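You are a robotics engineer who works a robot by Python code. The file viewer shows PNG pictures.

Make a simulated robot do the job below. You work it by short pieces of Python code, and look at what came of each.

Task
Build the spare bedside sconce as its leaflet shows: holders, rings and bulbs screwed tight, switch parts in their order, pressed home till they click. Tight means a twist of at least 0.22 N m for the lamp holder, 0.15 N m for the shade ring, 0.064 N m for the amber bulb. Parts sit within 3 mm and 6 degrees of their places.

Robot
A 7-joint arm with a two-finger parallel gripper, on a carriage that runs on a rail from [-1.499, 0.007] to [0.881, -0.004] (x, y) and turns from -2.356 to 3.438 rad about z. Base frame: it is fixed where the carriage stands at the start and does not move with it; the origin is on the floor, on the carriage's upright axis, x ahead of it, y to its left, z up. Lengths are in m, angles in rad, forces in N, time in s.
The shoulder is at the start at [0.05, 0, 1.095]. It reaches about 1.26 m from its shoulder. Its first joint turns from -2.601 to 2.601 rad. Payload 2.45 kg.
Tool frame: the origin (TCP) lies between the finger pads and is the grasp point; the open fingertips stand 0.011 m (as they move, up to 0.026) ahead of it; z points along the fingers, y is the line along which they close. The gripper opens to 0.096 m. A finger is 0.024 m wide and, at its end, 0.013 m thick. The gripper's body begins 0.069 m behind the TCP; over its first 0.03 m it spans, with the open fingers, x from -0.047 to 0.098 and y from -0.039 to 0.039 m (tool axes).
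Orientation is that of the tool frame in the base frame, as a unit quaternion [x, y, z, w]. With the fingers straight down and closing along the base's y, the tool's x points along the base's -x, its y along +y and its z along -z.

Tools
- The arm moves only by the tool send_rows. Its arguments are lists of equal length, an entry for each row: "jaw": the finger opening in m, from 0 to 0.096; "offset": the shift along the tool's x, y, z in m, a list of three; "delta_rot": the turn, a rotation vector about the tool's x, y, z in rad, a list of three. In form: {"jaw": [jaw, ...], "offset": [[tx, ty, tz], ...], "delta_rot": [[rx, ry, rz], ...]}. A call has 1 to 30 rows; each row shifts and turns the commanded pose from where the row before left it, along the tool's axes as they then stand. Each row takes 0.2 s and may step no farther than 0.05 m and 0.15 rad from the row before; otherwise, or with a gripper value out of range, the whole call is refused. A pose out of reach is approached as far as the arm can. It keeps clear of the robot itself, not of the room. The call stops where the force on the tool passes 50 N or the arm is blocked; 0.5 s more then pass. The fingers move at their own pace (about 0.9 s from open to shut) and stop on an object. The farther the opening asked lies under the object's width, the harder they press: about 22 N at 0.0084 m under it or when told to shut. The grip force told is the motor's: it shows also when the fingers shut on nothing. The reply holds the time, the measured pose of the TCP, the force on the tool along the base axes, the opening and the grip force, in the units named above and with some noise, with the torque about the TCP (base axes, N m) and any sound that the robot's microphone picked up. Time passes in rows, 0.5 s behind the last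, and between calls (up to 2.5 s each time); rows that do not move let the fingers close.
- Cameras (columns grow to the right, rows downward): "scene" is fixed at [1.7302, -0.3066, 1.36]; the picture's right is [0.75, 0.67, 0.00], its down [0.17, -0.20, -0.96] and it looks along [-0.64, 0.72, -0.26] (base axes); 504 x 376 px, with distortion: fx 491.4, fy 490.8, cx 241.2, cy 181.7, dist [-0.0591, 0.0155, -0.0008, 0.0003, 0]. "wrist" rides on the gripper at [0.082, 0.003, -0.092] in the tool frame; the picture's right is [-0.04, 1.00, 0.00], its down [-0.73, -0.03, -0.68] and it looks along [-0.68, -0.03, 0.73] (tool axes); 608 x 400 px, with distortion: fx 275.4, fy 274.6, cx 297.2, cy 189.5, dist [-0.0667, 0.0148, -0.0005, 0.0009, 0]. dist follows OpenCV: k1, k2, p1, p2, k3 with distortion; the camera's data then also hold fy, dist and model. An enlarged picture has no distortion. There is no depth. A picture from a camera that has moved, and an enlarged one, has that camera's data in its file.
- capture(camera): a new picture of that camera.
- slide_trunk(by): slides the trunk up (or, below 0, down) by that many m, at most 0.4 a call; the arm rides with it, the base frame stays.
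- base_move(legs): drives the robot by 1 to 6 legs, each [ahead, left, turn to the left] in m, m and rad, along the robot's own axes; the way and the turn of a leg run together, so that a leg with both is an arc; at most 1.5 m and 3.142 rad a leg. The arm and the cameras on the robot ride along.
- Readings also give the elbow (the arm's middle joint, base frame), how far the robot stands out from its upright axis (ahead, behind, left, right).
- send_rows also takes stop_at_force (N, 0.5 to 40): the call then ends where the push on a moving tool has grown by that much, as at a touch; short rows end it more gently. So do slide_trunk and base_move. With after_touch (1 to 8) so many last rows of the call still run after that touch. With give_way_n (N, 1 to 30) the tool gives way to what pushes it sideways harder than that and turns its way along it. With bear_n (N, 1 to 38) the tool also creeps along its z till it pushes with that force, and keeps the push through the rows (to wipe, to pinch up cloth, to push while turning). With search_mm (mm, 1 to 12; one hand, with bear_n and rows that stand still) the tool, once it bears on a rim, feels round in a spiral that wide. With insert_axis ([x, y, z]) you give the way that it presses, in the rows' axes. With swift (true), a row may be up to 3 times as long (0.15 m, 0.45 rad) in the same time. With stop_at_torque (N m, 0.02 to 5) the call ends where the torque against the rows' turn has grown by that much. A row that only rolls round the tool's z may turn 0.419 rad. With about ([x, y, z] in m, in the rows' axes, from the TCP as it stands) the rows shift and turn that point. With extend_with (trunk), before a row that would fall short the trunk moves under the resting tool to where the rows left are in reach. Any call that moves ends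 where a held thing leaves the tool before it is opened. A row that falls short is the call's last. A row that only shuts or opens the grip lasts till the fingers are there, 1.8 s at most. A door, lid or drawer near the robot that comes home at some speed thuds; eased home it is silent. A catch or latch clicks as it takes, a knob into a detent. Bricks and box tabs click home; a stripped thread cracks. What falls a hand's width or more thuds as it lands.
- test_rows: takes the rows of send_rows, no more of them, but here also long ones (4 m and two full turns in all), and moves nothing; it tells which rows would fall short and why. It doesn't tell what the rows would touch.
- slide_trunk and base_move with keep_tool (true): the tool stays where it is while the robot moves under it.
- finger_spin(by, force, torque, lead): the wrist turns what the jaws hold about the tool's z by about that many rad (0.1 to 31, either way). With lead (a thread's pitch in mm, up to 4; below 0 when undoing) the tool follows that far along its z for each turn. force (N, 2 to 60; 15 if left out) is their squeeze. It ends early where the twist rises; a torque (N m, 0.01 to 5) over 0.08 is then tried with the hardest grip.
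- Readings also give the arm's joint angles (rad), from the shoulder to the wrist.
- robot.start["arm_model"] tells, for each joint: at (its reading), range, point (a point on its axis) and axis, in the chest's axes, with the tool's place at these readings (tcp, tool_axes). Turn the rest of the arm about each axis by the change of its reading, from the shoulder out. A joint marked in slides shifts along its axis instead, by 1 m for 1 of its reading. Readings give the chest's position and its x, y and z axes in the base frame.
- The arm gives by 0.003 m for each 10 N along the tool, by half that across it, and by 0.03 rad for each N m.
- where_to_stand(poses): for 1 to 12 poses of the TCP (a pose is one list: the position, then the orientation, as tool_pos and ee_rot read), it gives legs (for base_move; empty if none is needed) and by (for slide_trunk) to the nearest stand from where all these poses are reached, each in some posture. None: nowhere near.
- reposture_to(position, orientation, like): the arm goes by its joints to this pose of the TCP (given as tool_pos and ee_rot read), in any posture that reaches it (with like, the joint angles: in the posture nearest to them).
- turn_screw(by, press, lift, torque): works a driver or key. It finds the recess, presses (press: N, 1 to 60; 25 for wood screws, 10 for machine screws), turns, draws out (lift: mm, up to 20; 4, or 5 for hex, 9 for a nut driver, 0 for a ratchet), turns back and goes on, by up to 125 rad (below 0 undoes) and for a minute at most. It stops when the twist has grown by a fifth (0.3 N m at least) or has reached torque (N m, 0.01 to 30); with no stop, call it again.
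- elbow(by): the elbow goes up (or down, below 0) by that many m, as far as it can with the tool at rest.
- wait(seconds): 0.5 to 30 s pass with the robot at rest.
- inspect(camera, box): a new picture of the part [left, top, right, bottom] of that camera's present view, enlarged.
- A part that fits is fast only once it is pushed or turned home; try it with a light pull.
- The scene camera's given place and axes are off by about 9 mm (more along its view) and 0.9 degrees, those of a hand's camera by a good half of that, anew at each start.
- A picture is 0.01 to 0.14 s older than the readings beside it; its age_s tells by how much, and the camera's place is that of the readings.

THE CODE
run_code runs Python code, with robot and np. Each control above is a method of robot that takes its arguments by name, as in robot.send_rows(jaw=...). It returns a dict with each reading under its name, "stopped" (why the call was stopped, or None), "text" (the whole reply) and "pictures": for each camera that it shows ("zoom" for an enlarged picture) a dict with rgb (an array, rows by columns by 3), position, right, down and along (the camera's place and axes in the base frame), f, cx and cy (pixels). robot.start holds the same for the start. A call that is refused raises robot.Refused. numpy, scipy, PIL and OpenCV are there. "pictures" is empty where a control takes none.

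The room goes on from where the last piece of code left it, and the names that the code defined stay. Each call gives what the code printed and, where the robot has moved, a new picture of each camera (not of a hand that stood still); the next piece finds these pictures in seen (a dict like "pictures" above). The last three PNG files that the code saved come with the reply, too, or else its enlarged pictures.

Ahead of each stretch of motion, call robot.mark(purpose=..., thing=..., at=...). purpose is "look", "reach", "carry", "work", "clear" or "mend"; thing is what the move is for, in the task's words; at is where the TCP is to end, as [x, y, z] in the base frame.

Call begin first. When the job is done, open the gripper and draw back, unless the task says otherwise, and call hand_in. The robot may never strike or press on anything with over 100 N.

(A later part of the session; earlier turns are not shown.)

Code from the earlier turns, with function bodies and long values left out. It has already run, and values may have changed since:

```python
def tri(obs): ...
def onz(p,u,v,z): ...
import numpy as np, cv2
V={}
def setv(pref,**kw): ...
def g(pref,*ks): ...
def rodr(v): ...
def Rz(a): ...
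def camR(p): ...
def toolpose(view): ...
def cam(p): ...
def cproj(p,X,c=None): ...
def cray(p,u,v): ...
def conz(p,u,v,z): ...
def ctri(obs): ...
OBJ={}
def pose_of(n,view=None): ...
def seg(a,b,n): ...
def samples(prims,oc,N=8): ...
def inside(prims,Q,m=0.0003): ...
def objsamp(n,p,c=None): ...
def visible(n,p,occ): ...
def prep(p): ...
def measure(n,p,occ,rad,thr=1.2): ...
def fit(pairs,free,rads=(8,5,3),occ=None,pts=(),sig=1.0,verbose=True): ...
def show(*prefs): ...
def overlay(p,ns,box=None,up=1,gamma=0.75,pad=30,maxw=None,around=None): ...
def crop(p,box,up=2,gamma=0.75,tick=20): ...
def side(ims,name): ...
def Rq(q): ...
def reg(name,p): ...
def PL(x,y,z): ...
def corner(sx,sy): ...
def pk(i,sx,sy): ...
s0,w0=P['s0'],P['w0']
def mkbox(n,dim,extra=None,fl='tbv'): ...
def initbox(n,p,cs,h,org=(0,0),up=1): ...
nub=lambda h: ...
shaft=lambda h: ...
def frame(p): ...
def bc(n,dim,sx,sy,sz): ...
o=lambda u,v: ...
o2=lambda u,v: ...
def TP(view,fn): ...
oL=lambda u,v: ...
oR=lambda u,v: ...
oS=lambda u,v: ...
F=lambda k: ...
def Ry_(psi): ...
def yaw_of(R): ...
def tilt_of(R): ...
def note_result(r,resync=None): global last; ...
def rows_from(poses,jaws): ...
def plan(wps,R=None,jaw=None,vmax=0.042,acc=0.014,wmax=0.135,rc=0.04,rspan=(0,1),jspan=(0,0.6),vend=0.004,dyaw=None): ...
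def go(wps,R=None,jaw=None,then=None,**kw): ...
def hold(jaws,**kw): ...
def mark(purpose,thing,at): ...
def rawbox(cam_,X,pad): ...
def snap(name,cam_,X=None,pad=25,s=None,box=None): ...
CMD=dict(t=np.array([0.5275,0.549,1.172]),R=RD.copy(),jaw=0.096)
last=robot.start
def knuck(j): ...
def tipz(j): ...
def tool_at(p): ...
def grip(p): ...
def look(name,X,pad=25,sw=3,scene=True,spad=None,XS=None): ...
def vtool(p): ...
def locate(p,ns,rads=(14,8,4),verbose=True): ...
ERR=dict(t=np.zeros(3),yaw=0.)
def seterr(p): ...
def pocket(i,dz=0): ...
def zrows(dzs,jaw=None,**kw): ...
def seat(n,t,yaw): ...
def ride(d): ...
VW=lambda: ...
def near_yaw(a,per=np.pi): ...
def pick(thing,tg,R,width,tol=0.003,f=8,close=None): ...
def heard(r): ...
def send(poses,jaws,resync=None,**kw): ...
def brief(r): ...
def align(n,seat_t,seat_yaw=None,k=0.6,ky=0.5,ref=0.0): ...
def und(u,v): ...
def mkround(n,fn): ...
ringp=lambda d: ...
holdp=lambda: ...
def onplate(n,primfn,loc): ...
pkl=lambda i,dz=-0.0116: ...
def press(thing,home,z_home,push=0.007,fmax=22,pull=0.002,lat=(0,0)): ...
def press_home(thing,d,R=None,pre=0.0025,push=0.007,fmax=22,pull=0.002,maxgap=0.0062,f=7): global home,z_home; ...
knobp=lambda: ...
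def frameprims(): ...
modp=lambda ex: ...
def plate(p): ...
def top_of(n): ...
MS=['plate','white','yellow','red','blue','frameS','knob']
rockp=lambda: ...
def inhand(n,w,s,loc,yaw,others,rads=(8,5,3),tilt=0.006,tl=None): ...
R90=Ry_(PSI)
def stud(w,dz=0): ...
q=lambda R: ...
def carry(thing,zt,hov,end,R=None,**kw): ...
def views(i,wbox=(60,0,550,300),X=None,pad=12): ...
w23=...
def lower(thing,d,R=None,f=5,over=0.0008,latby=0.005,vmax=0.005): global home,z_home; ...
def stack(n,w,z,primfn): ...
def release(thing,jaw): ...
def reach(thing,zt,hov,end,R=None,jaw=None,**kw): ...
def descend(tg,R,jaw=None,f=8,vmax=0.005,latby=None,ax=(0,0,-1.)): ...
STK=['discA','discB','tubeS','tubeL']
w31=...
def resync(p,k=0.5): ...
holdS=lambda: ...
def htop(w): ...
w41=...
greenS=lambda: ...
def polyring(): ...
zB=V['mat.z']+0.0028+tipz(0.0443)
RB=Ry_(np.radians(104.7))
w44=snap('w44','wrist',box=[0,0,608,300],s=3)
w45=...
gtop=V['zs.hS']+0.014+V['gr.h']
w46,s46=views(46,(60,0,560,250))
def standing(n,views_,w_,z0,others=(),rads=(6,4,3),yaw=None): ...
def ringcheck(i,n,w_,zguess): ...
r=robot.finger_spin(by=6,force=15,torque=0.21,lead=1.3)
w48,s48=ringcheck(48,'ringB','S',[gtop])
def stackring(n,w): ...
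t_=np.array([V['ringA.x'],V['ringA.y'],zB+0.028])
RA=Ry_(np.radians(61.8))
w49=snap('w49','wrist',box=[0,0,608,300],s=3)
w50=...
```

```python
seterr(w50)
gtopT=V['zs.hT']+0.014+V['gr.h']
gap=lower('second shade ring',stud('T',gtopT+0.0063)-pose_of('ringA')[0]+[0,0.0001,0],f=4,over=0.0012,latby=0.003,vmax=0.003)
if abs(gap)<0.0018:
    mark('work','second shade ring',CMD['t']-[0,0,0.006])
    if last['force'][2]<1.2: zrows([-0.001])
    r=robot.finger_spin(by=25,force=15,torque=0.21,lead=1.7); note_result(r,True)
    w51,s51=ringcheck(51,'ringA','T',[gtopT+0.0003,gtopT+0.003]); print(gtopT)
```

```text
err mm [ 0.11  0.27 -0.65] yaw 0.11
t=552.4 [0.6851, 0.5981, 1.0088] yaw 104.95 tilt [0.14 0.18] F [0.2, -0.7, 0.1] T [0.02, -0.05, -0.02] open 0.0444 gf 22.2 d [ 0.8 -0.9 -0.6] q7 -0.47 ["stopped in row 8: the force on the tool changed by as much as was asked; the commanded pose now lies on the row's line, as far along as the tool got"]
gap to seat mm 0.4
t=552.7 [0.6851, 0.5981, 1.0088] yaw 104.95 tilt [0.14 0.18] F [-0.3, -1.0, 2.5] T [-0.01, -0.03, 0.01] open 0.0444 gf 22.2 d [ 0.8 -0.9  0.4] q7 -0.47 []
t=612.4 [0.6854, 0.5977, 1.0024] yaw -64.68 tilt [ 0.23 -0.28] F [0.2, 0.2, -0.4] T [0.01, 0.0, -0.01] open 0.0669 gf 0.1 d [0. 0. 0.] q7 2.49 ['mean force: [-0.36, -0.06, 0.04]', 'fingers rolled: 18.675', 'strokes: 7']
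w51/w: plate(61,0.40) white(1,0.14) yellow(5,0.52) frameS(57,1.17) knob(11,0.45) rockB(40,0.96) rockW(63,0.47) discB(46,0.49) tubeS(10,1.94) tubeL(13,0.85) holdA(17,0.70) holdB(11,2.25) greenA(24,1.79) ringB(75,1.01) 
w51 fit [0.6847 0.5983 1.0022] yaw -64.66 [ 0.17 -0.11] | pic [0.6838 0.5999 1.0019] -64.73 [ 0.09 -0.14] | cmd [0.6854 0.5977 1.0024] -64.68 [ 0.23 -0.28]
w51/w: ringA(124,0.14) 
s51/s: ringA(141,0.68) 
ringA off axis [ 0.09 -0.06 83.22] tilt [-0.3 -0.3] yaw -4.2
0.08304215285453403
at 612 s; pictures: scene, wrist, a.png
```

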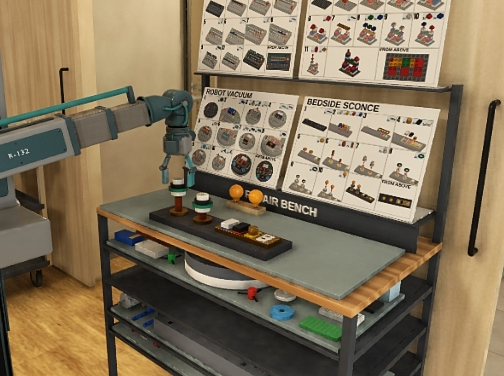

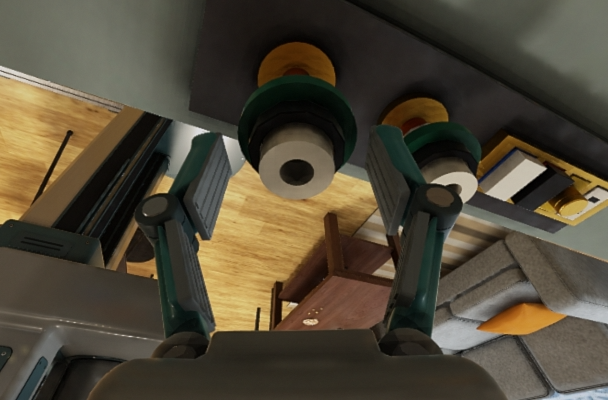

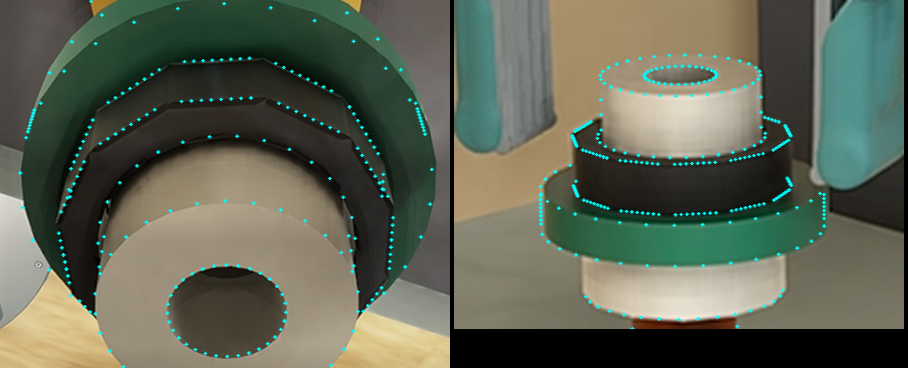

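```python
mark('work','second shade ring',CMD['t'])
r=robot.finger_spin(by=6,force=15,torque=0.21,lead=1.7); note_result(r,True)
w52,s52=ringcheck(52,'ringA','T',[gtopT])
V['rs.yT']=V['ringA.yaw']; stackring('ringA','T'); STK.append('ringA')
setv('bl',r=0.0222); setv('bulb1',x=0.7218,y=0.810,z=0.9228); setv('bulb2',x=0.802,y=0.809,z=0.9228)
for n in ('bulb1','bulb2'): mkround(n,lambda:[('sph',0,0,0,V['bl.r'])])
for p in (w23,w31,w41,w44,w45,w46,w48): p['occ']=['grip']
fit([(p,['bulb1','bulb2']) for p in (s0,w41,w44,w45,w48)],['bulb1.','bulb2.','bl.'],rads=(10,6,3)); show('bulb1','bulb2','bl')
side([overlay(s0,['bulb1','bulb2'],maxw=700,pad=70),overlay(w44,['bulb1','bulb2'],maxw=700,pad=90)],'b.png')
```

```text
t=630.8 [0.6854, 0.5977, 1.0023] yaw 99.98 tilt [-0.01  0.16] F [-0.3, 0.2, -0.8] T [-0.01, 0.0, -0.02] open 0.0669 gf 0.0 d [0. 0. 0.] q7 -0.38 ['mean force: [0.15, -0.04, 0.08]', 'fingers rolled: 0.14', 'strokes: 2', 'stopped: the twist at the wrist rose to the torque asked for']
w52/w: plate(26,0.24) frameS(1,0.56) discB(47,0.68) tubeS(10,1.76) tubeL(14,0.58) holdA(68,0.31) holdB(76,0.33) greenA(50,1.15) ringB(131,0.89) 
w52 fit [0.6845 0.5992 1.0022] yaw 100.07 [ 0.03 -0.02] | pic [0.6829 0.5989 1.0018] 100.03 [ 0.07 -0.05] | cmd [0.6854 0.5977 1.0023] 99.98 [-0.01  0.16]
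w52/w: ringA(121,0.22) 
s52/s: ringA(89,0.42) 
ringA off axis [ 0.04 -0.17 83.05] tilt [ 0.28 -0.23] yaw 9.4
s0/s: bulb1(29,0.15) bulb2(29,0.16) 
w41/w: bulb1(11,0.26) bulb2(31,0.37) 
w44/w: bulb1(19,0.29) bulb2(17,0.22) 
w45/w: bulb1(31,0.36) bulb2(11,0.34) 
w48/w: 
bulb1: x=722.05(0.07) y=809.26(0.21) z=923.13(0.13)
bulb2: x=802.01(0.06) y=810.05(0.13) z=923.21(0.09)
bl: r=22.36(0.04)
at 631 s; pictures: scene, wrist, a.png, b.png
```

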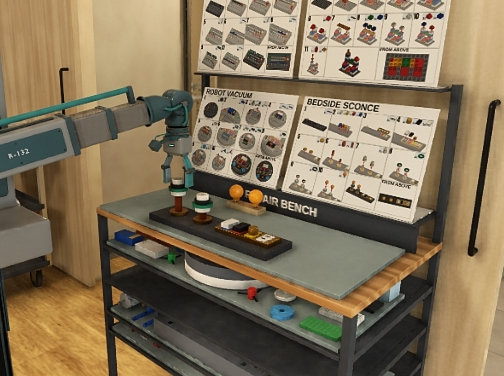

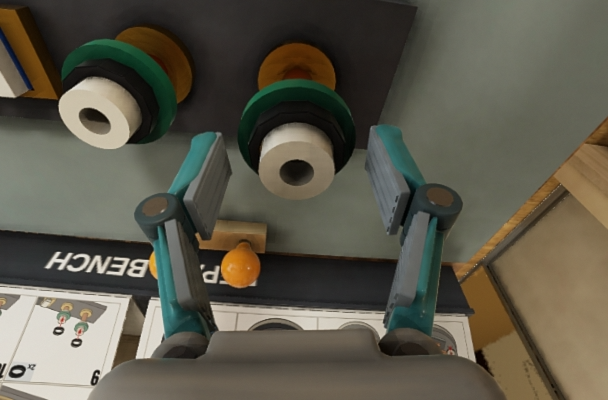

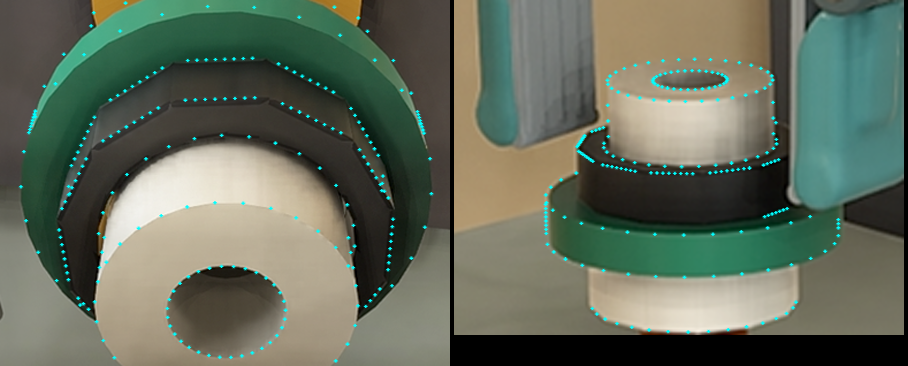

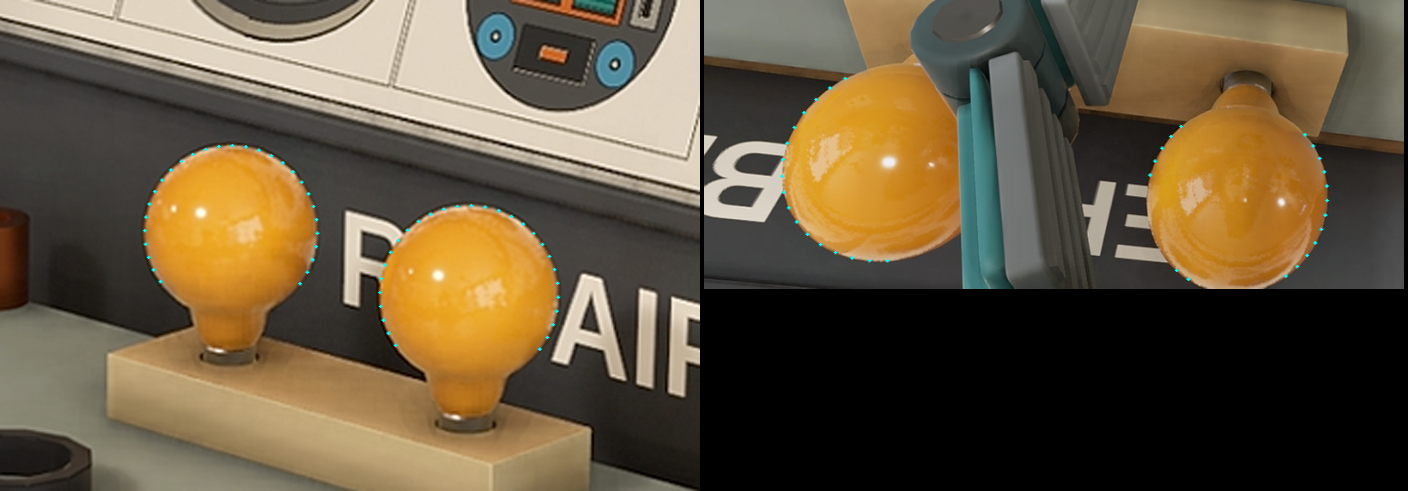

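```python
resync(w52,0.8)
zU=V['bulb2.z']-0.010+tipz(0.0447); t_=np.array([V['bulb2.x'],V['bulb2.y'],zU+0.044])
mark('reach','amber bulb',[t_[0],t_[1],zU])
go([[CMD['t'][0],CMD['t'][1],1.046],[t_[0]-0.003,t_[1]-0.006,1.022],t_],R=R90,jaw=0.062,rc=0.02,rspan=(0.2,0.85),jspan=(0.3,1))
w53=snap('w53','wrist',box=[100,0,608,300],s=3); w53['occ']=['grip']
s53=snap('s53','scene',box=[215,165,285,220]); s53['occ']=['grip']; s53['twin']='w53'
setv('blk',x=0.762,y=0.8097,yaw=np.pi/2+0.01); setv('bk',a=0.04,b=0.128,h=0.017,ri=0.0075,p=0.04)
def blk(p):
    t,R=pose_of('blk'); a,b,h,ri,pp=g('bk','a','b','h','ri','p'); return t,R,[('box',0,0,a,b,0,h,'tbv'),('circ',0,pp,ri,h),('circ',0,-pp,ri,h)]
OBJ['blk']=blk
bulbp=lambda:[('sph',0,0,0,V['bl.r']),('cyl',0,0,0.009,-0.031,-0.015,''),('cyl',0,0,0.0066,-0.048,-0.031,'')]
for n in ('bulb1','bulb2'): mkround(n,bulbp)
fit([(p,['blk']) for p in (s0,w41,w44,w45)],['blk.','bk.'],rads=(8,5,3),occ=['bulb1','bulb2']); show('blk','bk')
locate(w53,['bulb1','bulb2','blk'])
fit([(p,['bulb1','bulb2']) for p in (s0,s53,w41,w44,w45,w53)],['bulb1.','bulb2.','bl.'],rads=(4,3)); show('bulb1','bulb2','bl'); seterr(w53)
t,R=pose_of('blk'); print('holes',t+R@[0,V['bk.p'],0],t-R@[0,V['bk.p'],0])
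side([overlay(w53,['bulb1','bulb2','blk'],box=(0,0,2000,2000),maxw=800),overlay(s53,['bulb1','bulb2','blk'],box=(0,0,2000,2000),up=1.4)],'a.png')
```

```text
13 rows
t=634.0 [0.8022, 0.8108, 0.9826] yaw 90.65 tilt [ 0. -0.] F [-0.1, -0.2, 0.0] T [0.0, -0.01, -0.01] open 0.0621 gf 0.1 d [0.2 0.7 0.2] q7 -0.31 []
s0/s: blk(97,0.19) 
w41/w: blk(60,0.36) 
w44/w: blk(45,0.44) 
w45/w: blk(52,0.26) 
blk: x=762.05(0.04) y=809.55(0.11) yaw=90.63(0.09)
bk: a=39.33(0.20) b=129.60(0.11) h=17.48(0.08) ri=7.81(0.09) p=39.94(0.09)
w53/w: bulb1(36,0.27) bulb2(40,0.20) blk(40,0.53) 
w53 fit [0.8017 0.8107 0.9824] yaw 90.76 [ 0.02 -0.12] | pic [0.8007 0.8114 0.9825] 90.84 [ 0.08 -0.13] | cmd [0.802  0.8101 0.9824] 90.62 [0. 0.]
s0/s: bulb1(29,0.15) bulb2(29,0.17) 
s53/s: bulb1(29,0.27) bulb2(29,0.11) 
w41/w: bulb1(11,0.23) bulb2(31,0.35) 
w44/w: bulb1(19,0.36) bulb2(17,0.17) 
w45/w: bulb1(31,0.33) bulb2(11,0.37) 
w53/w: bulb1(36,0.19) bulb2(40,0.14) 
bulb1: x=722.07(0.05) y=809.22(0.07) z=923.14(0.08)
bulb2: x=801.99(0.03) y=810.04(0.06) z=923.22(0.07)
bl: r=22.36(0.02)
err mm [-0.27  0.65 -0.04] yaw 0.15
holes [0.7221 0.8091 0.8718] [0.802  0.81   0.8718]
at 634 s; pictures: scene, wrist, a.png
```

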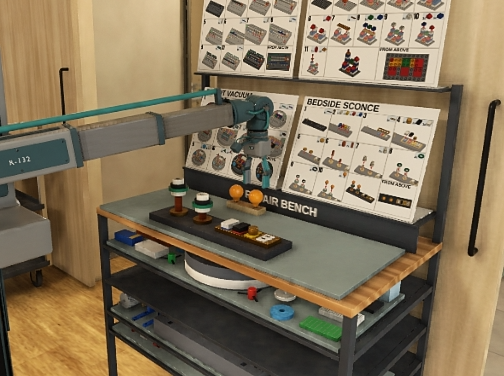

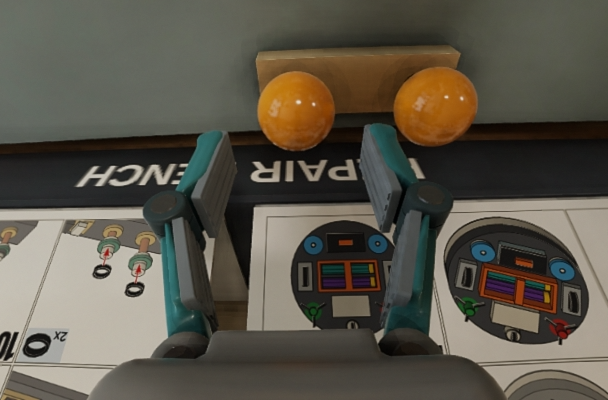

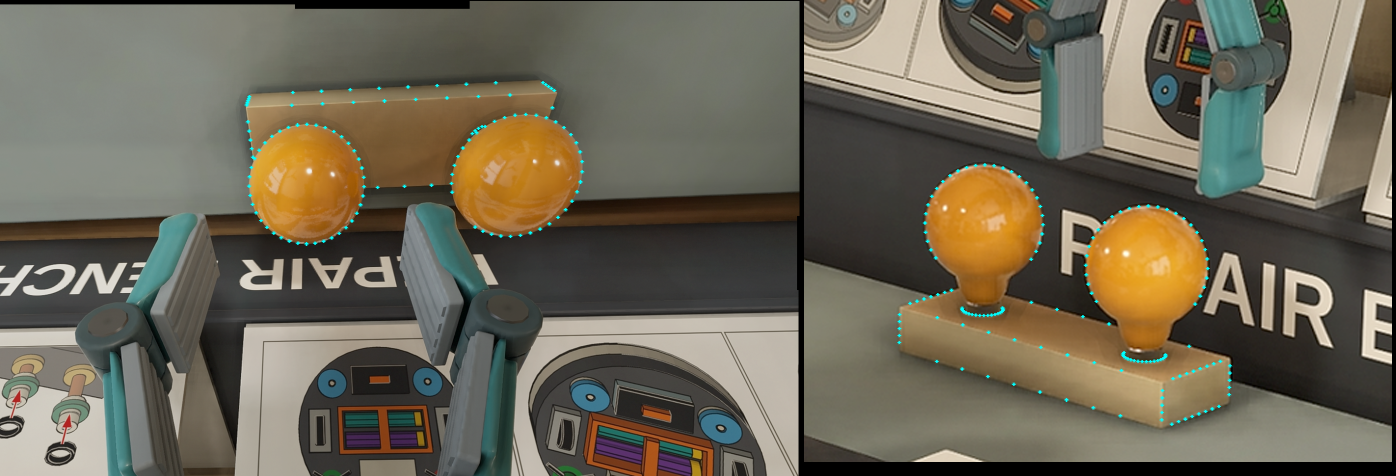

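```python
ERR['t'][1]=0.0003
if pick('amber bulb',np.array([V['bulb2.x'],V['bulb2.y'],zU]),R90,0.0445,close=0.0395):
    offU=zU-V['mat.z']   # at most this far from the TCP to the cap's tip
    hov=stud('S',htop('S')+0.005+offU)
    mark('carry','amber bulb',stud('S',htop('S')+offU-0.01))
    go([[CMD['t'][0],CMD['t'][1],1.062],[hov[0],hov[1],1.066],hov],rc=0.04,acc=0.010)
    w54,s54=views(54,(60,0,560,300),X=[stud('T',0.05),stud('S',0.03)+[0.04,0.04,0],stud('T',0.18)+[-0.03,-0.03,0],stud('S',0.19)+[0.04,0.04,0]])
    side([crop(w54,(400,0,1100,800),0.9),crop(s54,(0,0,2000,2000),1.6)],'a.png')
```

```text
t=636.3 [0.8039, 0.8088, 0.9398] yaw 90.16 tilt [ 0.   -0.16] F [-0.5, -0.3, -0.7] T [0.01, 0.01, 0.03] open 0.0621 gf 0.0 d [ 1.6 -0.9  1.3] q7 -0.30 []
t=637.5 [0.8039, 0.8087, 0.9399] yaw 90.16 tilt [ 0.   -0.16] F [-0.2, 0.5, 1.5] T [0.01, -0.01, 0.0] open 0.0448 gf 10.7 d [ 1.6 -1.   1.4] q7 -0.30 ['mean force: [-0.11, 0.01, 0.59]']
17 rows
t=641.4 [0.7849, 0.599, 1.045] yaw 90.16 tilt [ 0.   -0.16] F [0.9, 0.4, 0.2] T [0.03, 0.0, -0.05] open 0.0448 gf 10.5 d [ 0.5 -1.   1.2] q7 -0.37 []
crop origin 400 0 up 0.9
crop origin 0 0 up 1.6
at 641 s; pictures: scene, wrist, a.png
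```

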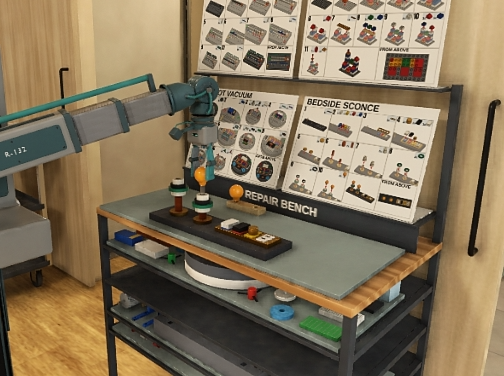

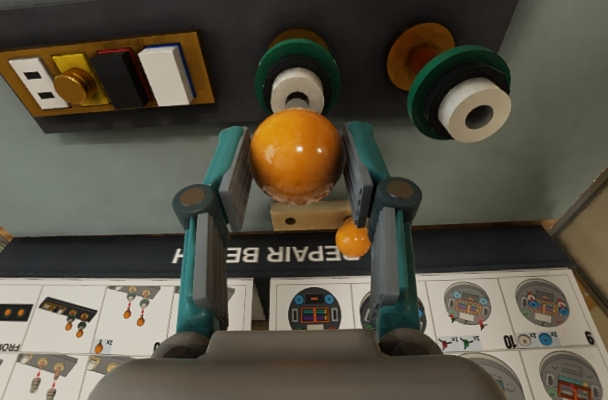

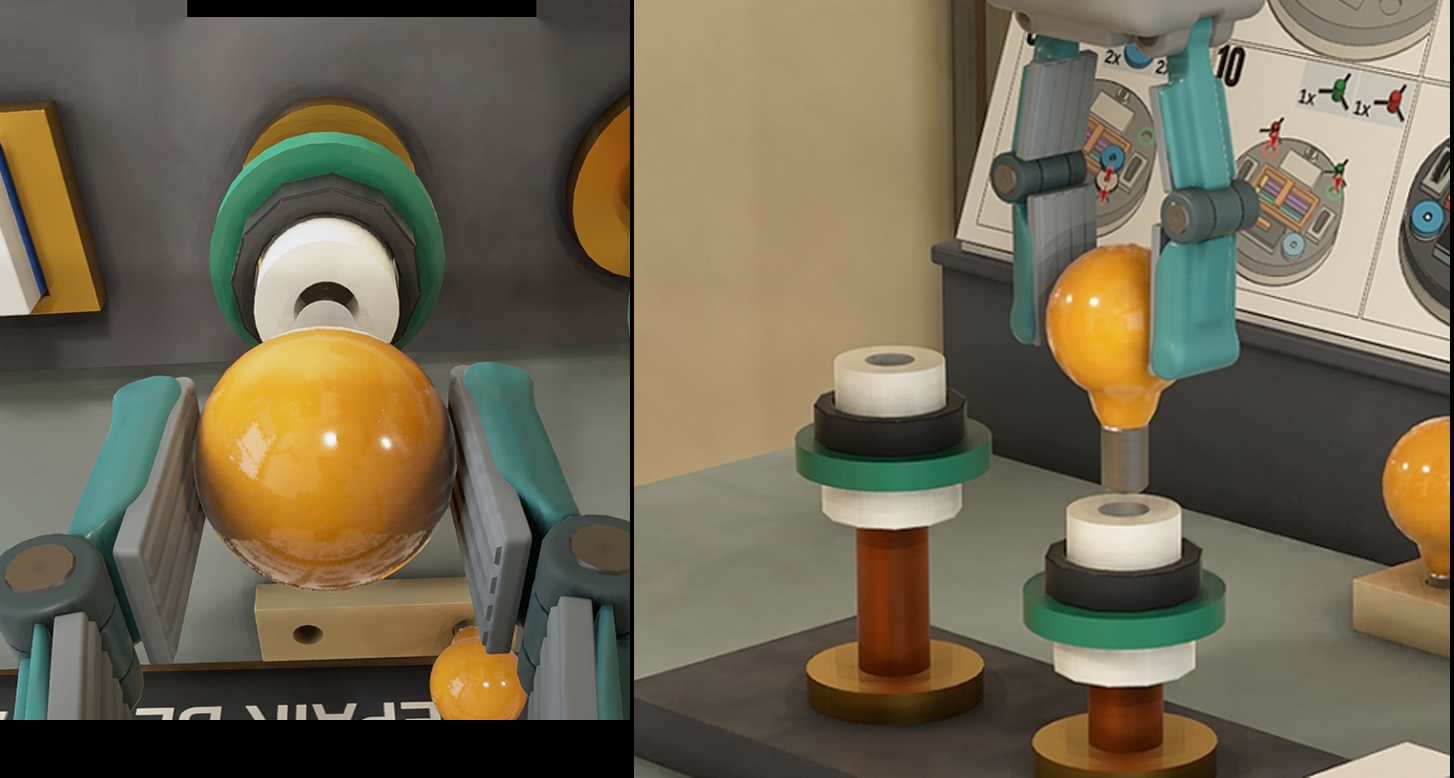

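```python
setv('bu',rc=0.0067,hc=0.019,H=(0.0512,0.0004))
bulbH=lambda:[('sph',0,0,V['bu.H'],V['bl.r']),('cyl',0,0,0.009,V['bu.hc'],0.035,''),('cyl',0,0,V['bu.rc'],0,V['bu.hc'],'bv')]
mkround('bulb2',bulbH)
ST=MS+[k for k in STK if k not in('discA','greenA','greenB','tubeS')]
for p in (w54,s54): p['occ']=['grip']
inhand('bulb2',w54,s54,(0.0012,0,0.0678),0,ST,tilt=0.03,rads=(8,5,3))
fit([(w54,['bulb2']),(s54,['bulb2'])],['bulb2.','bu.'],rads=(3,3)); show('bulb2','bu')
print('cap - axis',(pose_of('bulb2')[0]-stud('S',htop('S')))*1000)
side([overlay(w54,ST+['bulb2'],box=(550,150,950,700),up=1.2),overlay(s54,['holdA','ringB','bulb2'],maxw=660)],'a.png')
```

```text
w54/w: plate(32,0.27) white(3,0.05) yellow(8,0.11) frameS(111,0.57) knob(38,0.91) rockB(63,0.45) rockW(61,0.44) discB(52,0.30) tubeL(21,0.81) holdA(50,0.41) holdB(75,0.46) ringB(131,0.35) ringA(131,0.75) 
w54 fit [0.7849 0.6001 1.0443] yaw 90.31 [ 0.02 -0.16] | pic [0.7832 0.6005 1.0448] 90.43 [-0.04 -0.13] | cmd [0.7844 0.6    1.0438] 90.47 [0. 0.]
w54/w: bulb2(56,0.56) 
s54/s: bulb2(48,1.28) 
bulb2: x=784.68(0.07) y=597.31(0.10) z=976.47(0.11) yaw=0.00(0.86) rx=-3.45(0.12) ry=0.15(0.10)
in tool frame [ 2.65  0.22 67.87]
w54/w: bulb2(35,0.96) 
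s54/s: bulb2(16,0.32) 
bulb2: x=786.49(0.95) y=599.42(1.20) z=976.75(0.43) yaw=0.00(0.86) rx=-0.90(1.36) ry=-1.89(1.06)
bu: rc=6.71(1000.00) hc=-417.26(1000.00) H=51.21(0.39)
cap - axis [ 2.0772 -0.5394  4.6535]
at 641 s; pictures: a.png
```

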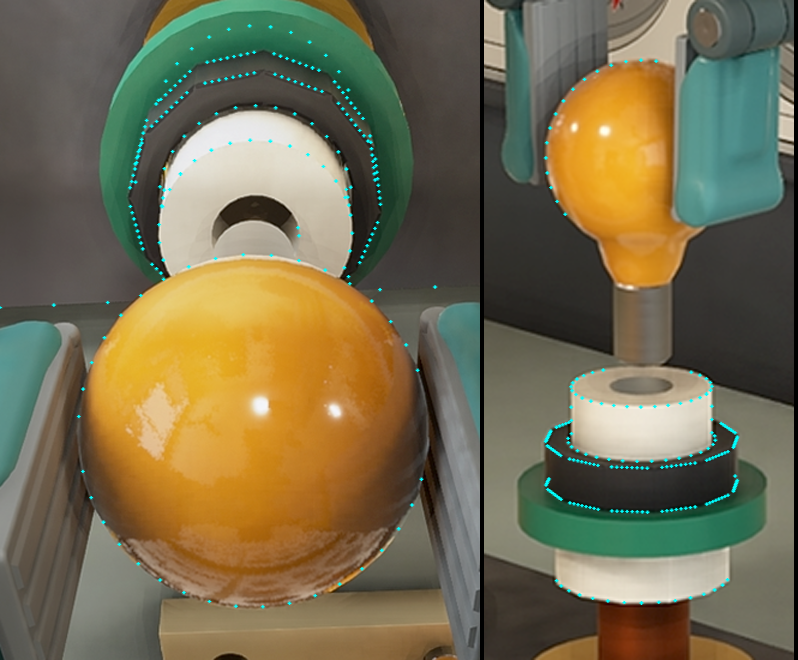

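```python
setv('bu',rc=0.0067,hc=0.019,H=(0.0512,0.0004))
setv('bulb2',x=(0.7847,0.002),y=(0.5998,0.002),z=(0.9772,0.002),yaw=0,rx=(0,0.03),ry=(0,0.03))
fit([(w54,['bulb2']),(s54,['bulb2'])],['bulb2.x','bulb2.y','bulb2.z','bulb2.rx','bulb2.ry','bu.rc','bu.H'],rads=(4,3,2)); show('bulb2','bu')
print('cap - axis',(pose_of('bulb2')[0]-stud('S',htop('S')))*1000)
side([overlay(w54,['holdA','bulb2'],box=(640,250,880,450),up=3),overlay(s54,['holdA','bulb2'],box=(260,230,360,350),up=5)],'a.png')
```

```text
w54/w: bulb2(45,0.47) 
s54/s: bulb2(46,0.15) 
bulb2: x=784.40(0.10) y=600.55(0.14) z=978.13(0.18) yaw=0.00(0.86) rx=0.43(0.19) ry=0.44(0.12)
bu: rc=6.80(0.09) hc=19.00(1000.00) H=50.20(0.19)
cap - axis [-0.019   0.5843  6.0284]
at 641 s; pictures: a.png
```

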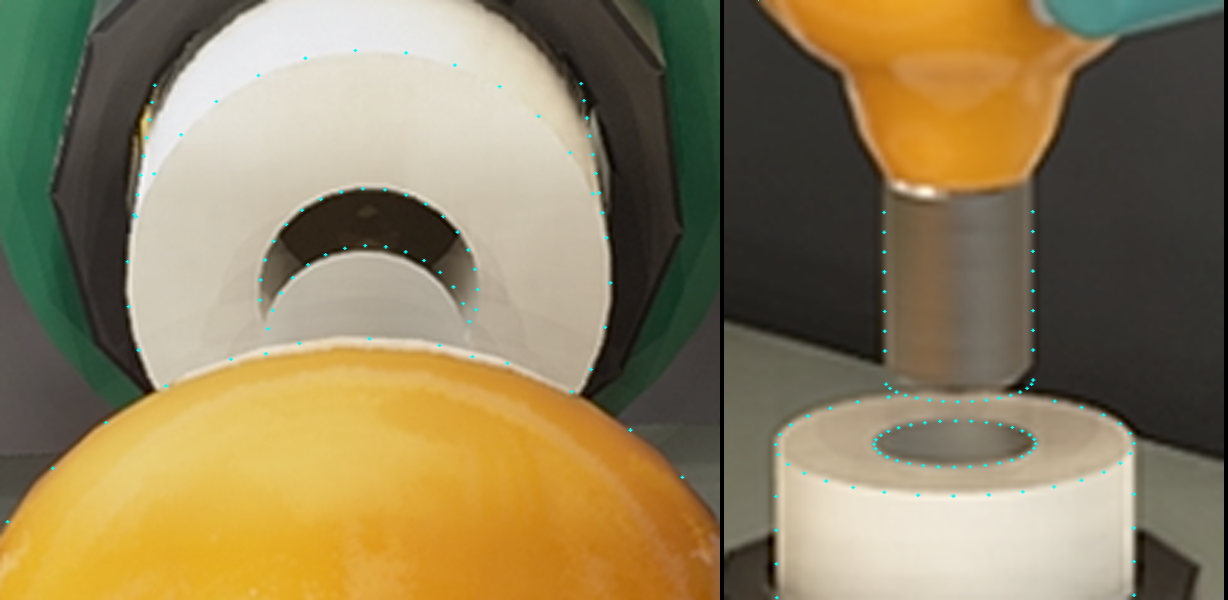

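```python
seterr(w54)
d=stud('S',htop('S')-0.016)-pose_of('bulb2')[0]; d[1]=-0.0004
gap=lower('amber bulb',d,f=3,over=0,latby=0.004,vmax=0.0025)
print('cap depth mm',16-gap*1000)
w55,s55=views(55,(60,0,560,300),X=[stud('T',0.05),stud('S',0.03)+[0.04,0.04,0],stud('T',0.16)+[-0.03,-0.03,0],stud('S',0.17)+[0.04,0.04,0]])
def bulbcheck(n,w,s,w_,zc):
    w['occ']=['grip',n]; X=stud(w_,zc); setv(n,x=(X[0],0.003),y=(X[1],0.003),z=(X[2],0.005)); 
    mkround(n,lambda:[('sph',0,0,0,V['bl.r'])]); V[n+'.rx']=V[n+'.ry']=0
    locate(w,ST,verbose=False)
    fit([(w,[n]),(s,[n])],[n+'.x',n+'.y',n+'.z'],rads=(12,6,3))
    d=(pose_of(n)[0]-stud(w_,htop(w_)))*1000; print('globe centre from the holder top',d.round(2),'cap depth %.1f'%(50.5-d[2]))
    side([overlay(w,[n],maxw=420,pad=90),overlay(s,[n]+STK,around=[n,'greenA' if w_=='S' else 'greenB'],maxw=520,pad=40)],'a.png'); return d
bulbcheck('bulb2',w55,s55,'S',htop('S')-0.016+gap+0.0502)
```

```text
err mm [0.44 0.19 0.56] yaw -0.15
t=643.4 [0.7847, 0.598, 1.0282] yaw 90.16 tilt [ 0. -0.] F [0.0, -0.5, 0.6] T [0.04, 0.0, 0.0] open 0.0448 gf 10.9 d [ 0.3 -1.6  0.6] q7 -0.37 ["stopped in row 8: the force on the tool changed by as much as was asked; the commanded pose now lies on the row's line, as far along as the tool got"]
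gap to seat mm 5.9
cap depth mm 10.108094940218567
w55/w: bulb2(35,0.52) 
s55/s: bulb2(16,0.36) 
globe centre from the holder top [ 0.05  0.04 41.23] cap depth 9.3
at 643 s; pictures: scene, wrist, a.png
```

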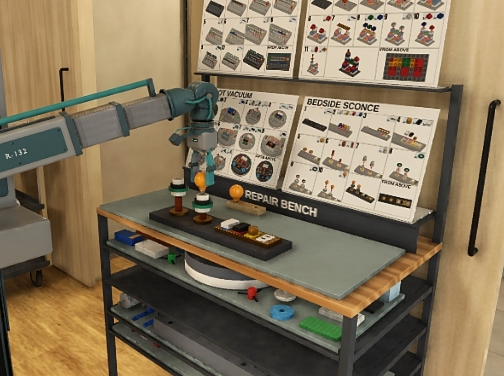

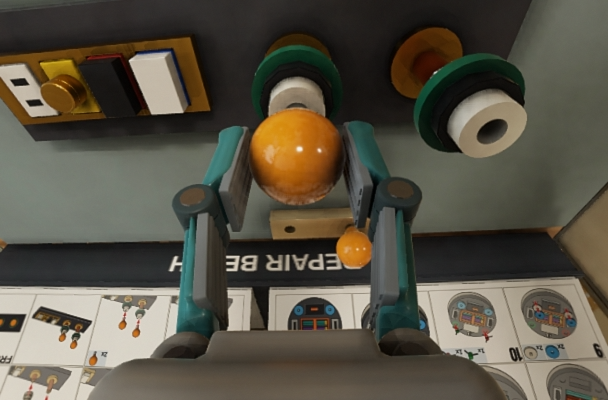

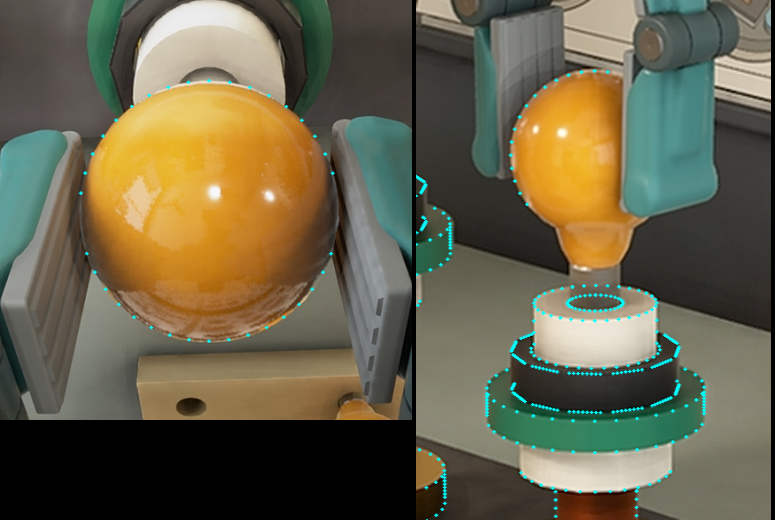

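```python
mark('work','amber bulb',CMD['t']-[0,0,0.007])
zrows([-0.001])
r=robot.finger_spin(by=25,force=12,torque=0.08,lead=2.2); note_result(r,True)
BX=[stud('T',0.05),stud('S',0.03)+[0.04,0.04,0],stud('T',0.18)+[-0.03,-0.03,0],stud('S',0.17)+[0.04,0.04,0]]
w56,s56=views(56,(60,0,560,300),X=BX)
bulbcheck('bulb2',w56,s56,'S',htop('S')+0.0355)
```

```text
t=643.8 [0.7847, 0.598, 1.0282] yaw 90.16 tilt [ 0. -0.] F [0.4, 0.7, 2.0] T [0.06, -0.02, 0.02] open 0.0448 gf 10.7 d [ 0.3 -1.6  1.6] q7 -0.37 []
t=711.7 [0.7836, 0.599, 1.0224] yaw -19.12 tilt [0.85 0.21] F [0.0, -0.1, 0.7] T [-0.02, 0.04, -0.01] open 0.065 gf 0.1 d [0. 0. 0.] q7 1.54 ['mean force: [-0.2, -0.1, -0.01]', 'fingers rolled: 17.698', 'strokes: 8', 'stopped: the twist at the wrist rose to the torque asked for']
w56/w: bulb2(40,0.57) 
s56/s: bulb2(29,0.26) 
globe centre from the holder top [ 0.04 -0.03 33.21] cap depth 17.3
at 712 s; pictures: scene, wrist, a.png
```

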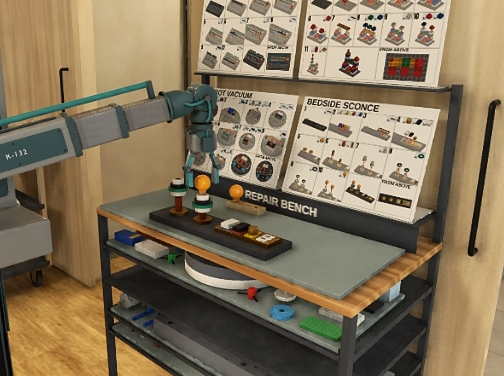

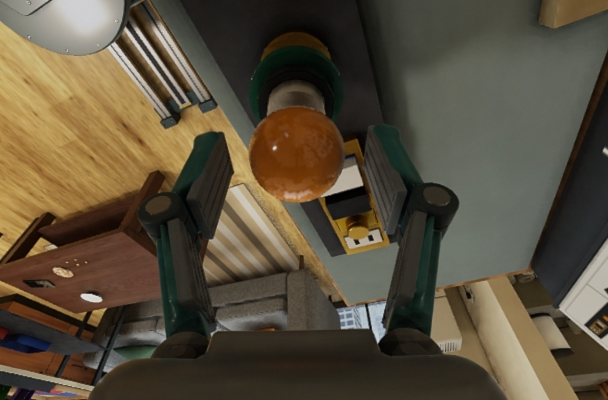

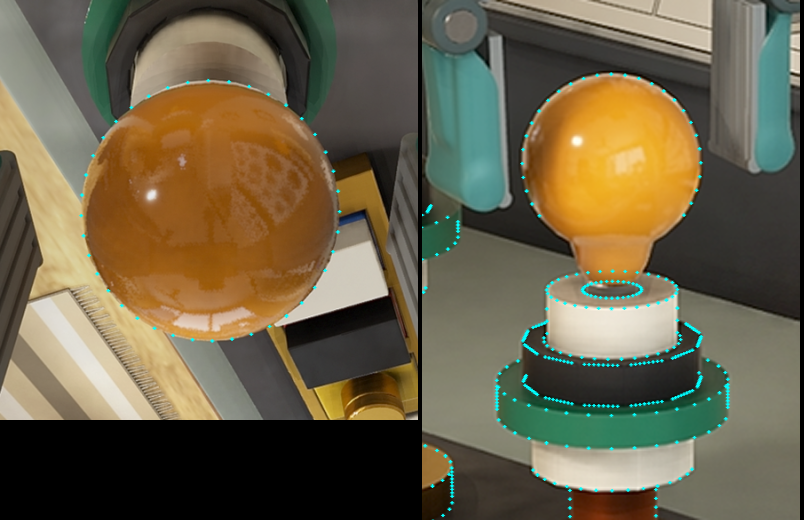

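```python
resync(w56,0.8)
stack('bulb2','S',lambda:htop('S')+0.0332,lambda:[('sph',0,0,0,V['bl.r'])]); STK.append('bulb2')
t_=np.array([V['bulb1.x'],V['bulb1.y'],zU+0.044])
mark('reach','second amber bulb',[t_[0],t_[1],zU])
go([[CMD['t'][0],CMD['t'][1],1.076],[t_[0]+0.002,t_[1]-0.008,1.05],t_],R=R90,jaw=0.062,rc=0.022,rspan=(0.15,0.82),jspan=(0.3,1))
w57=snap('w57','wrist',box=[60,0,500,300],s=3); w57['occ']=['grip']
locate(w57,['bulb1','blk']); seterr(w57)
side([overlay(w57,['bulb1','blk'],box=(0,0,2000,2000),maxw=700)],'a.png')
```

```text
21 rows
t=716.4 [0.7224, 0.8096, 0.9837] yaw 90.49 tilt [0.16 0.  ] F [-0.2, 0.2, 0.2] T [0.0, 0.01, -0.02] open 0.062 gf 0.0 d [0.3 0.4 1.3] q7 -0.21 []
w57/w: bulb1(40,0.20) blk(77,0.77) 
w57 fit [0.7217 0.8107 0.983 ] yaw 90.51 [ 0.22 -0.02] | pic [0.7213 0.8103 0.9828] 90.57 [ 0.11 -0.05] | cmd [0.7221 0.8092 0.9824] 90.62 [ 0. -0.]
err mm [-0.39  1.43  0.53] yaw -0.10
at 716 s; pictures: scene, wrist, a.png
```

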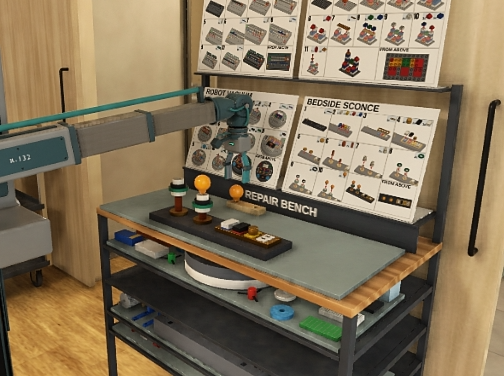

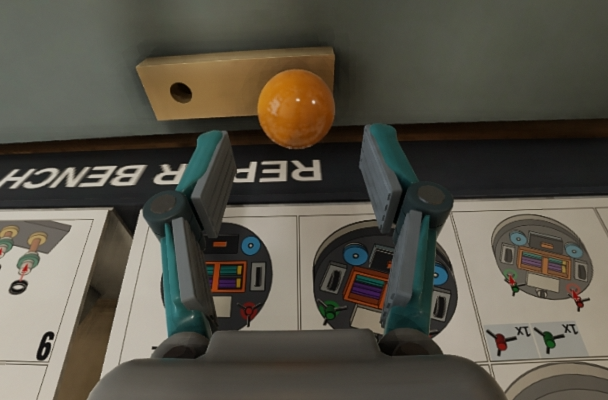

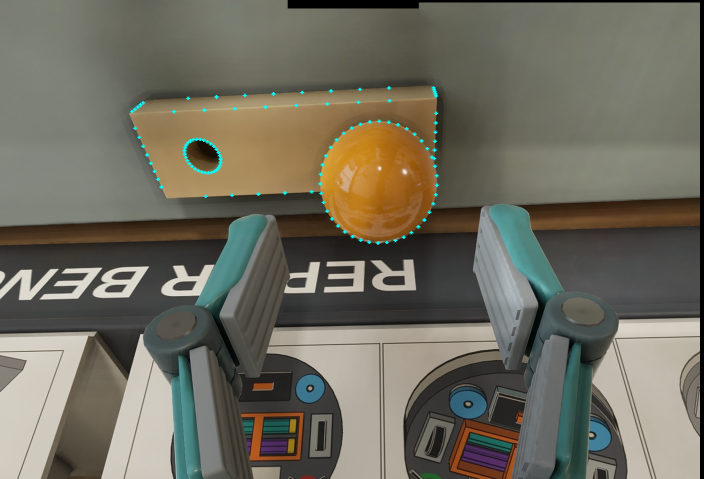

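```python
ERR['t'][:2]=[0.0002,0.0009]
if pick('second amber bulb',np.array([V['bulb1.x'],V['bulb1.y'],zU]),R90,0.0445,close=0.0395):
    hov=stud('T',htop('T')+0.005+offU)
    mark('carry','second amber bulb',stud('T',htop('T')+offU-0.01))
    go([[CMD['t'][0],CMD['t'][1],1.085],[hov[0],hov[1],1.092],hov],rc=0.04,acc=0.010)
    w58,s58=views(58,(60,0,560,300),X=[stud('T',0.07),stud('S',0.06)+[0.04,0.04,0],stud('T',0.2)+[-0.03,-0.03,0],stud('S',0.19)+[0.04,0.04,0]])
    ST=MS+[k for k in STK if k not in('discA','greenA','greenB','tubeS')]
    mkround('bulb1',bulbH); t,R=toolpose(w58); X=t+R@[0,0,0.0662]; setv('bulb1',x=X[0],y=X[1],z=X[2],yaw=0,rx=0,ry=0)
    w58['occ']=['grip','bulb1']; locate(w58,ST)
    t,R=toolpose(w58); X=t+R@[0,0,0.066]
    setv('bulb1',x=(X[0],0.002),y=(X[1],0.002),z=(X[2],0.002),yaw=0,rx=(0,0.02),ry=(0,0.02))
    fit([(w58,['bulb1']),(s58,['bulb1'])],['bulb1.x','bulb1.y','bulb1.z','bulb1.rx','bulb1.ry'],rads=(5,3,2)); show('bulb1')
    print('cap - axis',(pose_of('bulb1')[0]-stud('T',htop('T')))*1000)
    u,v=cproj(s58,stud('T',htop('T')+0.012))[0]
    side([overlay(w58,['holdB','bulb1'],box=(560,230,960,660),up=1.5),overlay(s58,['holdB','bulb1'],box=(u-70,v-160,u+70,v+60),up=3)],'a.png')
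```

```text
t=718.7 [0.7231, 0.8087, 0.9386] yaw 90.49 tilt [0.16 0.  ] F [0.2, 0.6, 0.3] T [0.02, 0.02, 0.0] open 0.062 gf 0.1 d [1.2 0.4 0.7] q7 -0.21 []
t=719.5 [0.7231, 0.8087, 0.9387] yaw 90.49 tilt [0.16 0.  ] F [0.5, 0.1, 0.1] T [0.0, -0.02, 0.01] open 0.0444 gf 10.2 d [1.2 0.4 0.8] q7 -0.21 ['mean force: [0.15, 0.1, -0.03]']
18 rows
t=723.6 [0.6844, 0.5994, 1.0694] yaw 90.49 tilt [0.16 0.  ] F [0.1, -0.2, -0.3] T [0.0, 0.02, 0.02] open 0.0444 gf 9.3 d [-0.1  0.5 -0.4] q7 -0.21 []
w58/w: plate(33,0.20) frameS(52,0.87) rockB(2,0.26) rockW(36,0.41) discB(45,0.31) tubeL(6,2.59) holdA(39,0.43) holdB(54,0.46) ringB(132,0.40) ringA(132,0.56) bulb2(40,0.28) 
w58 fit [0.6832 0.6003 1.0696] yaw 90.53 [ 0.12 -0.12] | pic [0.6812 0.6005 1.0705] 90.45 [ 0.13 -0.09] | cmd [0.6845 0.5989 1.0698] 90.72 [-0. -0.]
w58/w: bulb1(50,0.36) 
s58/s: bulb1(42,0.83) 
bulb1: x=683.03(0.08) y=600.78(0.09) z=1004.22(0.11) yaw=0.00 rx=0.86(0.11) ry=0.17(0.10)
cap - axis [-1.5093  1.8931  6.1155]
at 724 s; pictures: scene, wrist, a.png
```

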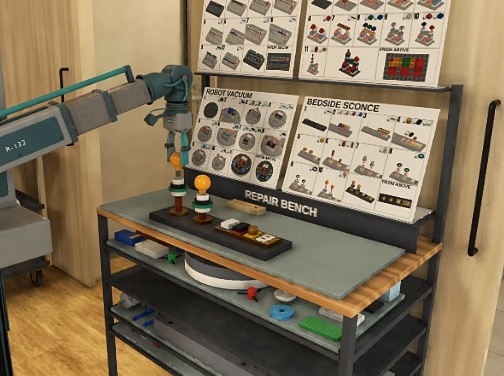

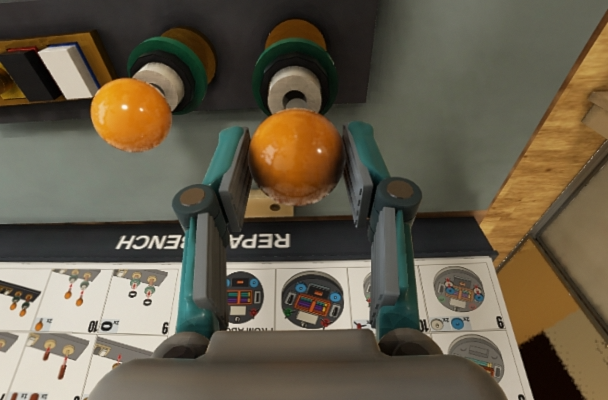

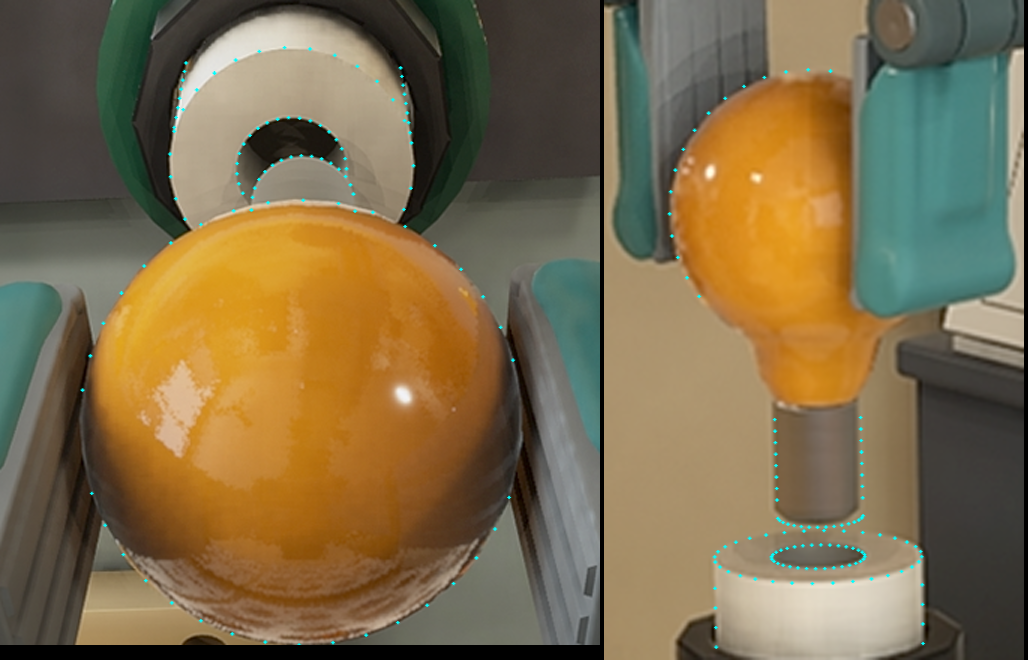

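```python
seterr(w58)
d=stud('T',htop('T')-0.0095)-pose_of('bulb1')[0]; d[:2]=[0.0014,-0.0015]
gap=lower('second amber bulb',d,f=3,over=0.0015,latby=0.004,vmax=0.0025)
w59,s59=views(59,(60,0,560,300),X=BX)
d=bulbcheck('bulb1',w59,s59,'T',htop('T')-0.0095+gap+0.0502)
```

```text
err mm [-1.35  1.44 -0.19] yaw -0.18
t=725.8 [0.6843, 0.5971, 1.0543] yaw 90.49 tilt [0.08 0.08] F [0.0, 0.1, -0.3] T [0.03, 0.01, 0.02] open 0.0444 gf 9.8 d [-1.6 -0.3 -0.2] q7 -0.22 ["stopped in row 7: the force on the tool changed by as much as was asked; the commanded pose now lies on the row's line, as far along as the tool got"]
gap to seat mm 0.3
w59/w: bulb1(35,0.57) 
s59/s: bulb1(16,0.64) 
globe centre from the holder top [ 0.05  0.1  41.31] cap depth 9.2
at 726 s; pictures: scene, wrist, a.png
```

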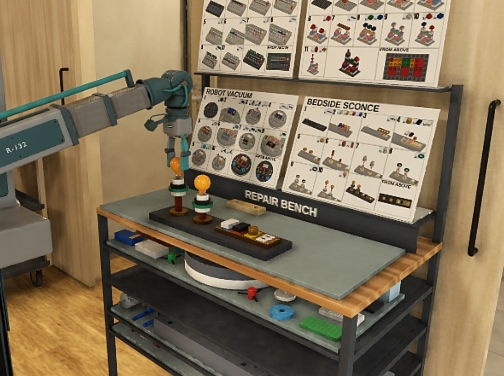

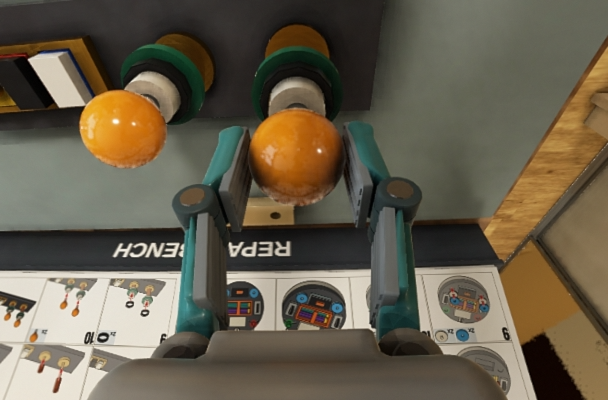

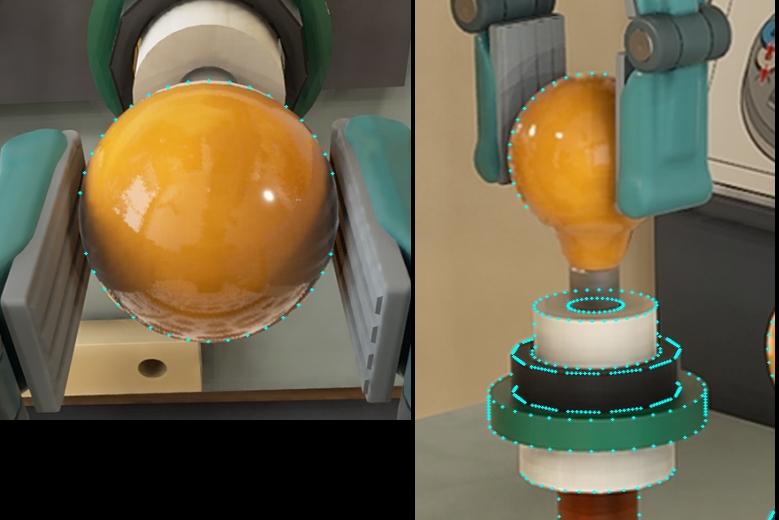

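```python
mark('work','second amber bulb',CMD['t']-[0,0,0.008])
zrows([-0.0012])
r=robot.finger_spin(by=25,force=12,torque=0.08,lead=2.8); note_result(r,True)
w60,s60=views(60,(60,0,560,300),X=BX)
bulbcheck('bulb1',w60,s60,'T',htop('T')+0.0335)
```

```text
t=726.1 [0.6844, 0.597, 1.0543] yaw 90.49 tilt [0.08 0.08] F [-1.3, 1.2, 1.1] T [0.01, -0.01, 0.04] open 0.0444 gf 9.3 d [-1.5 -0.4  1. ] q7 -0.22 []
t=787.1 [0.685, 0.5981, 1.0477] yaw -69.48 tilt [-0.17 -0.44] F [0.2, 0.5, 0.9] T [0.0, -0.02, -0.01] open 0.0655 gf 0.0 d [0. 0. 0.] q7 2.57 ['mean force: [0.29, 0.14, -0.09]', 'fingers rolled: 18.5', 'strokes: 7']
w60/w: bulb1(40,0.73) 
s60/s: bulb1(28,1.06) 
globe centre from the holder top [ 0.18 -0.45 32.55] cap depth 17.9
at 787 s; pictures: scene, wrist, a.png
```

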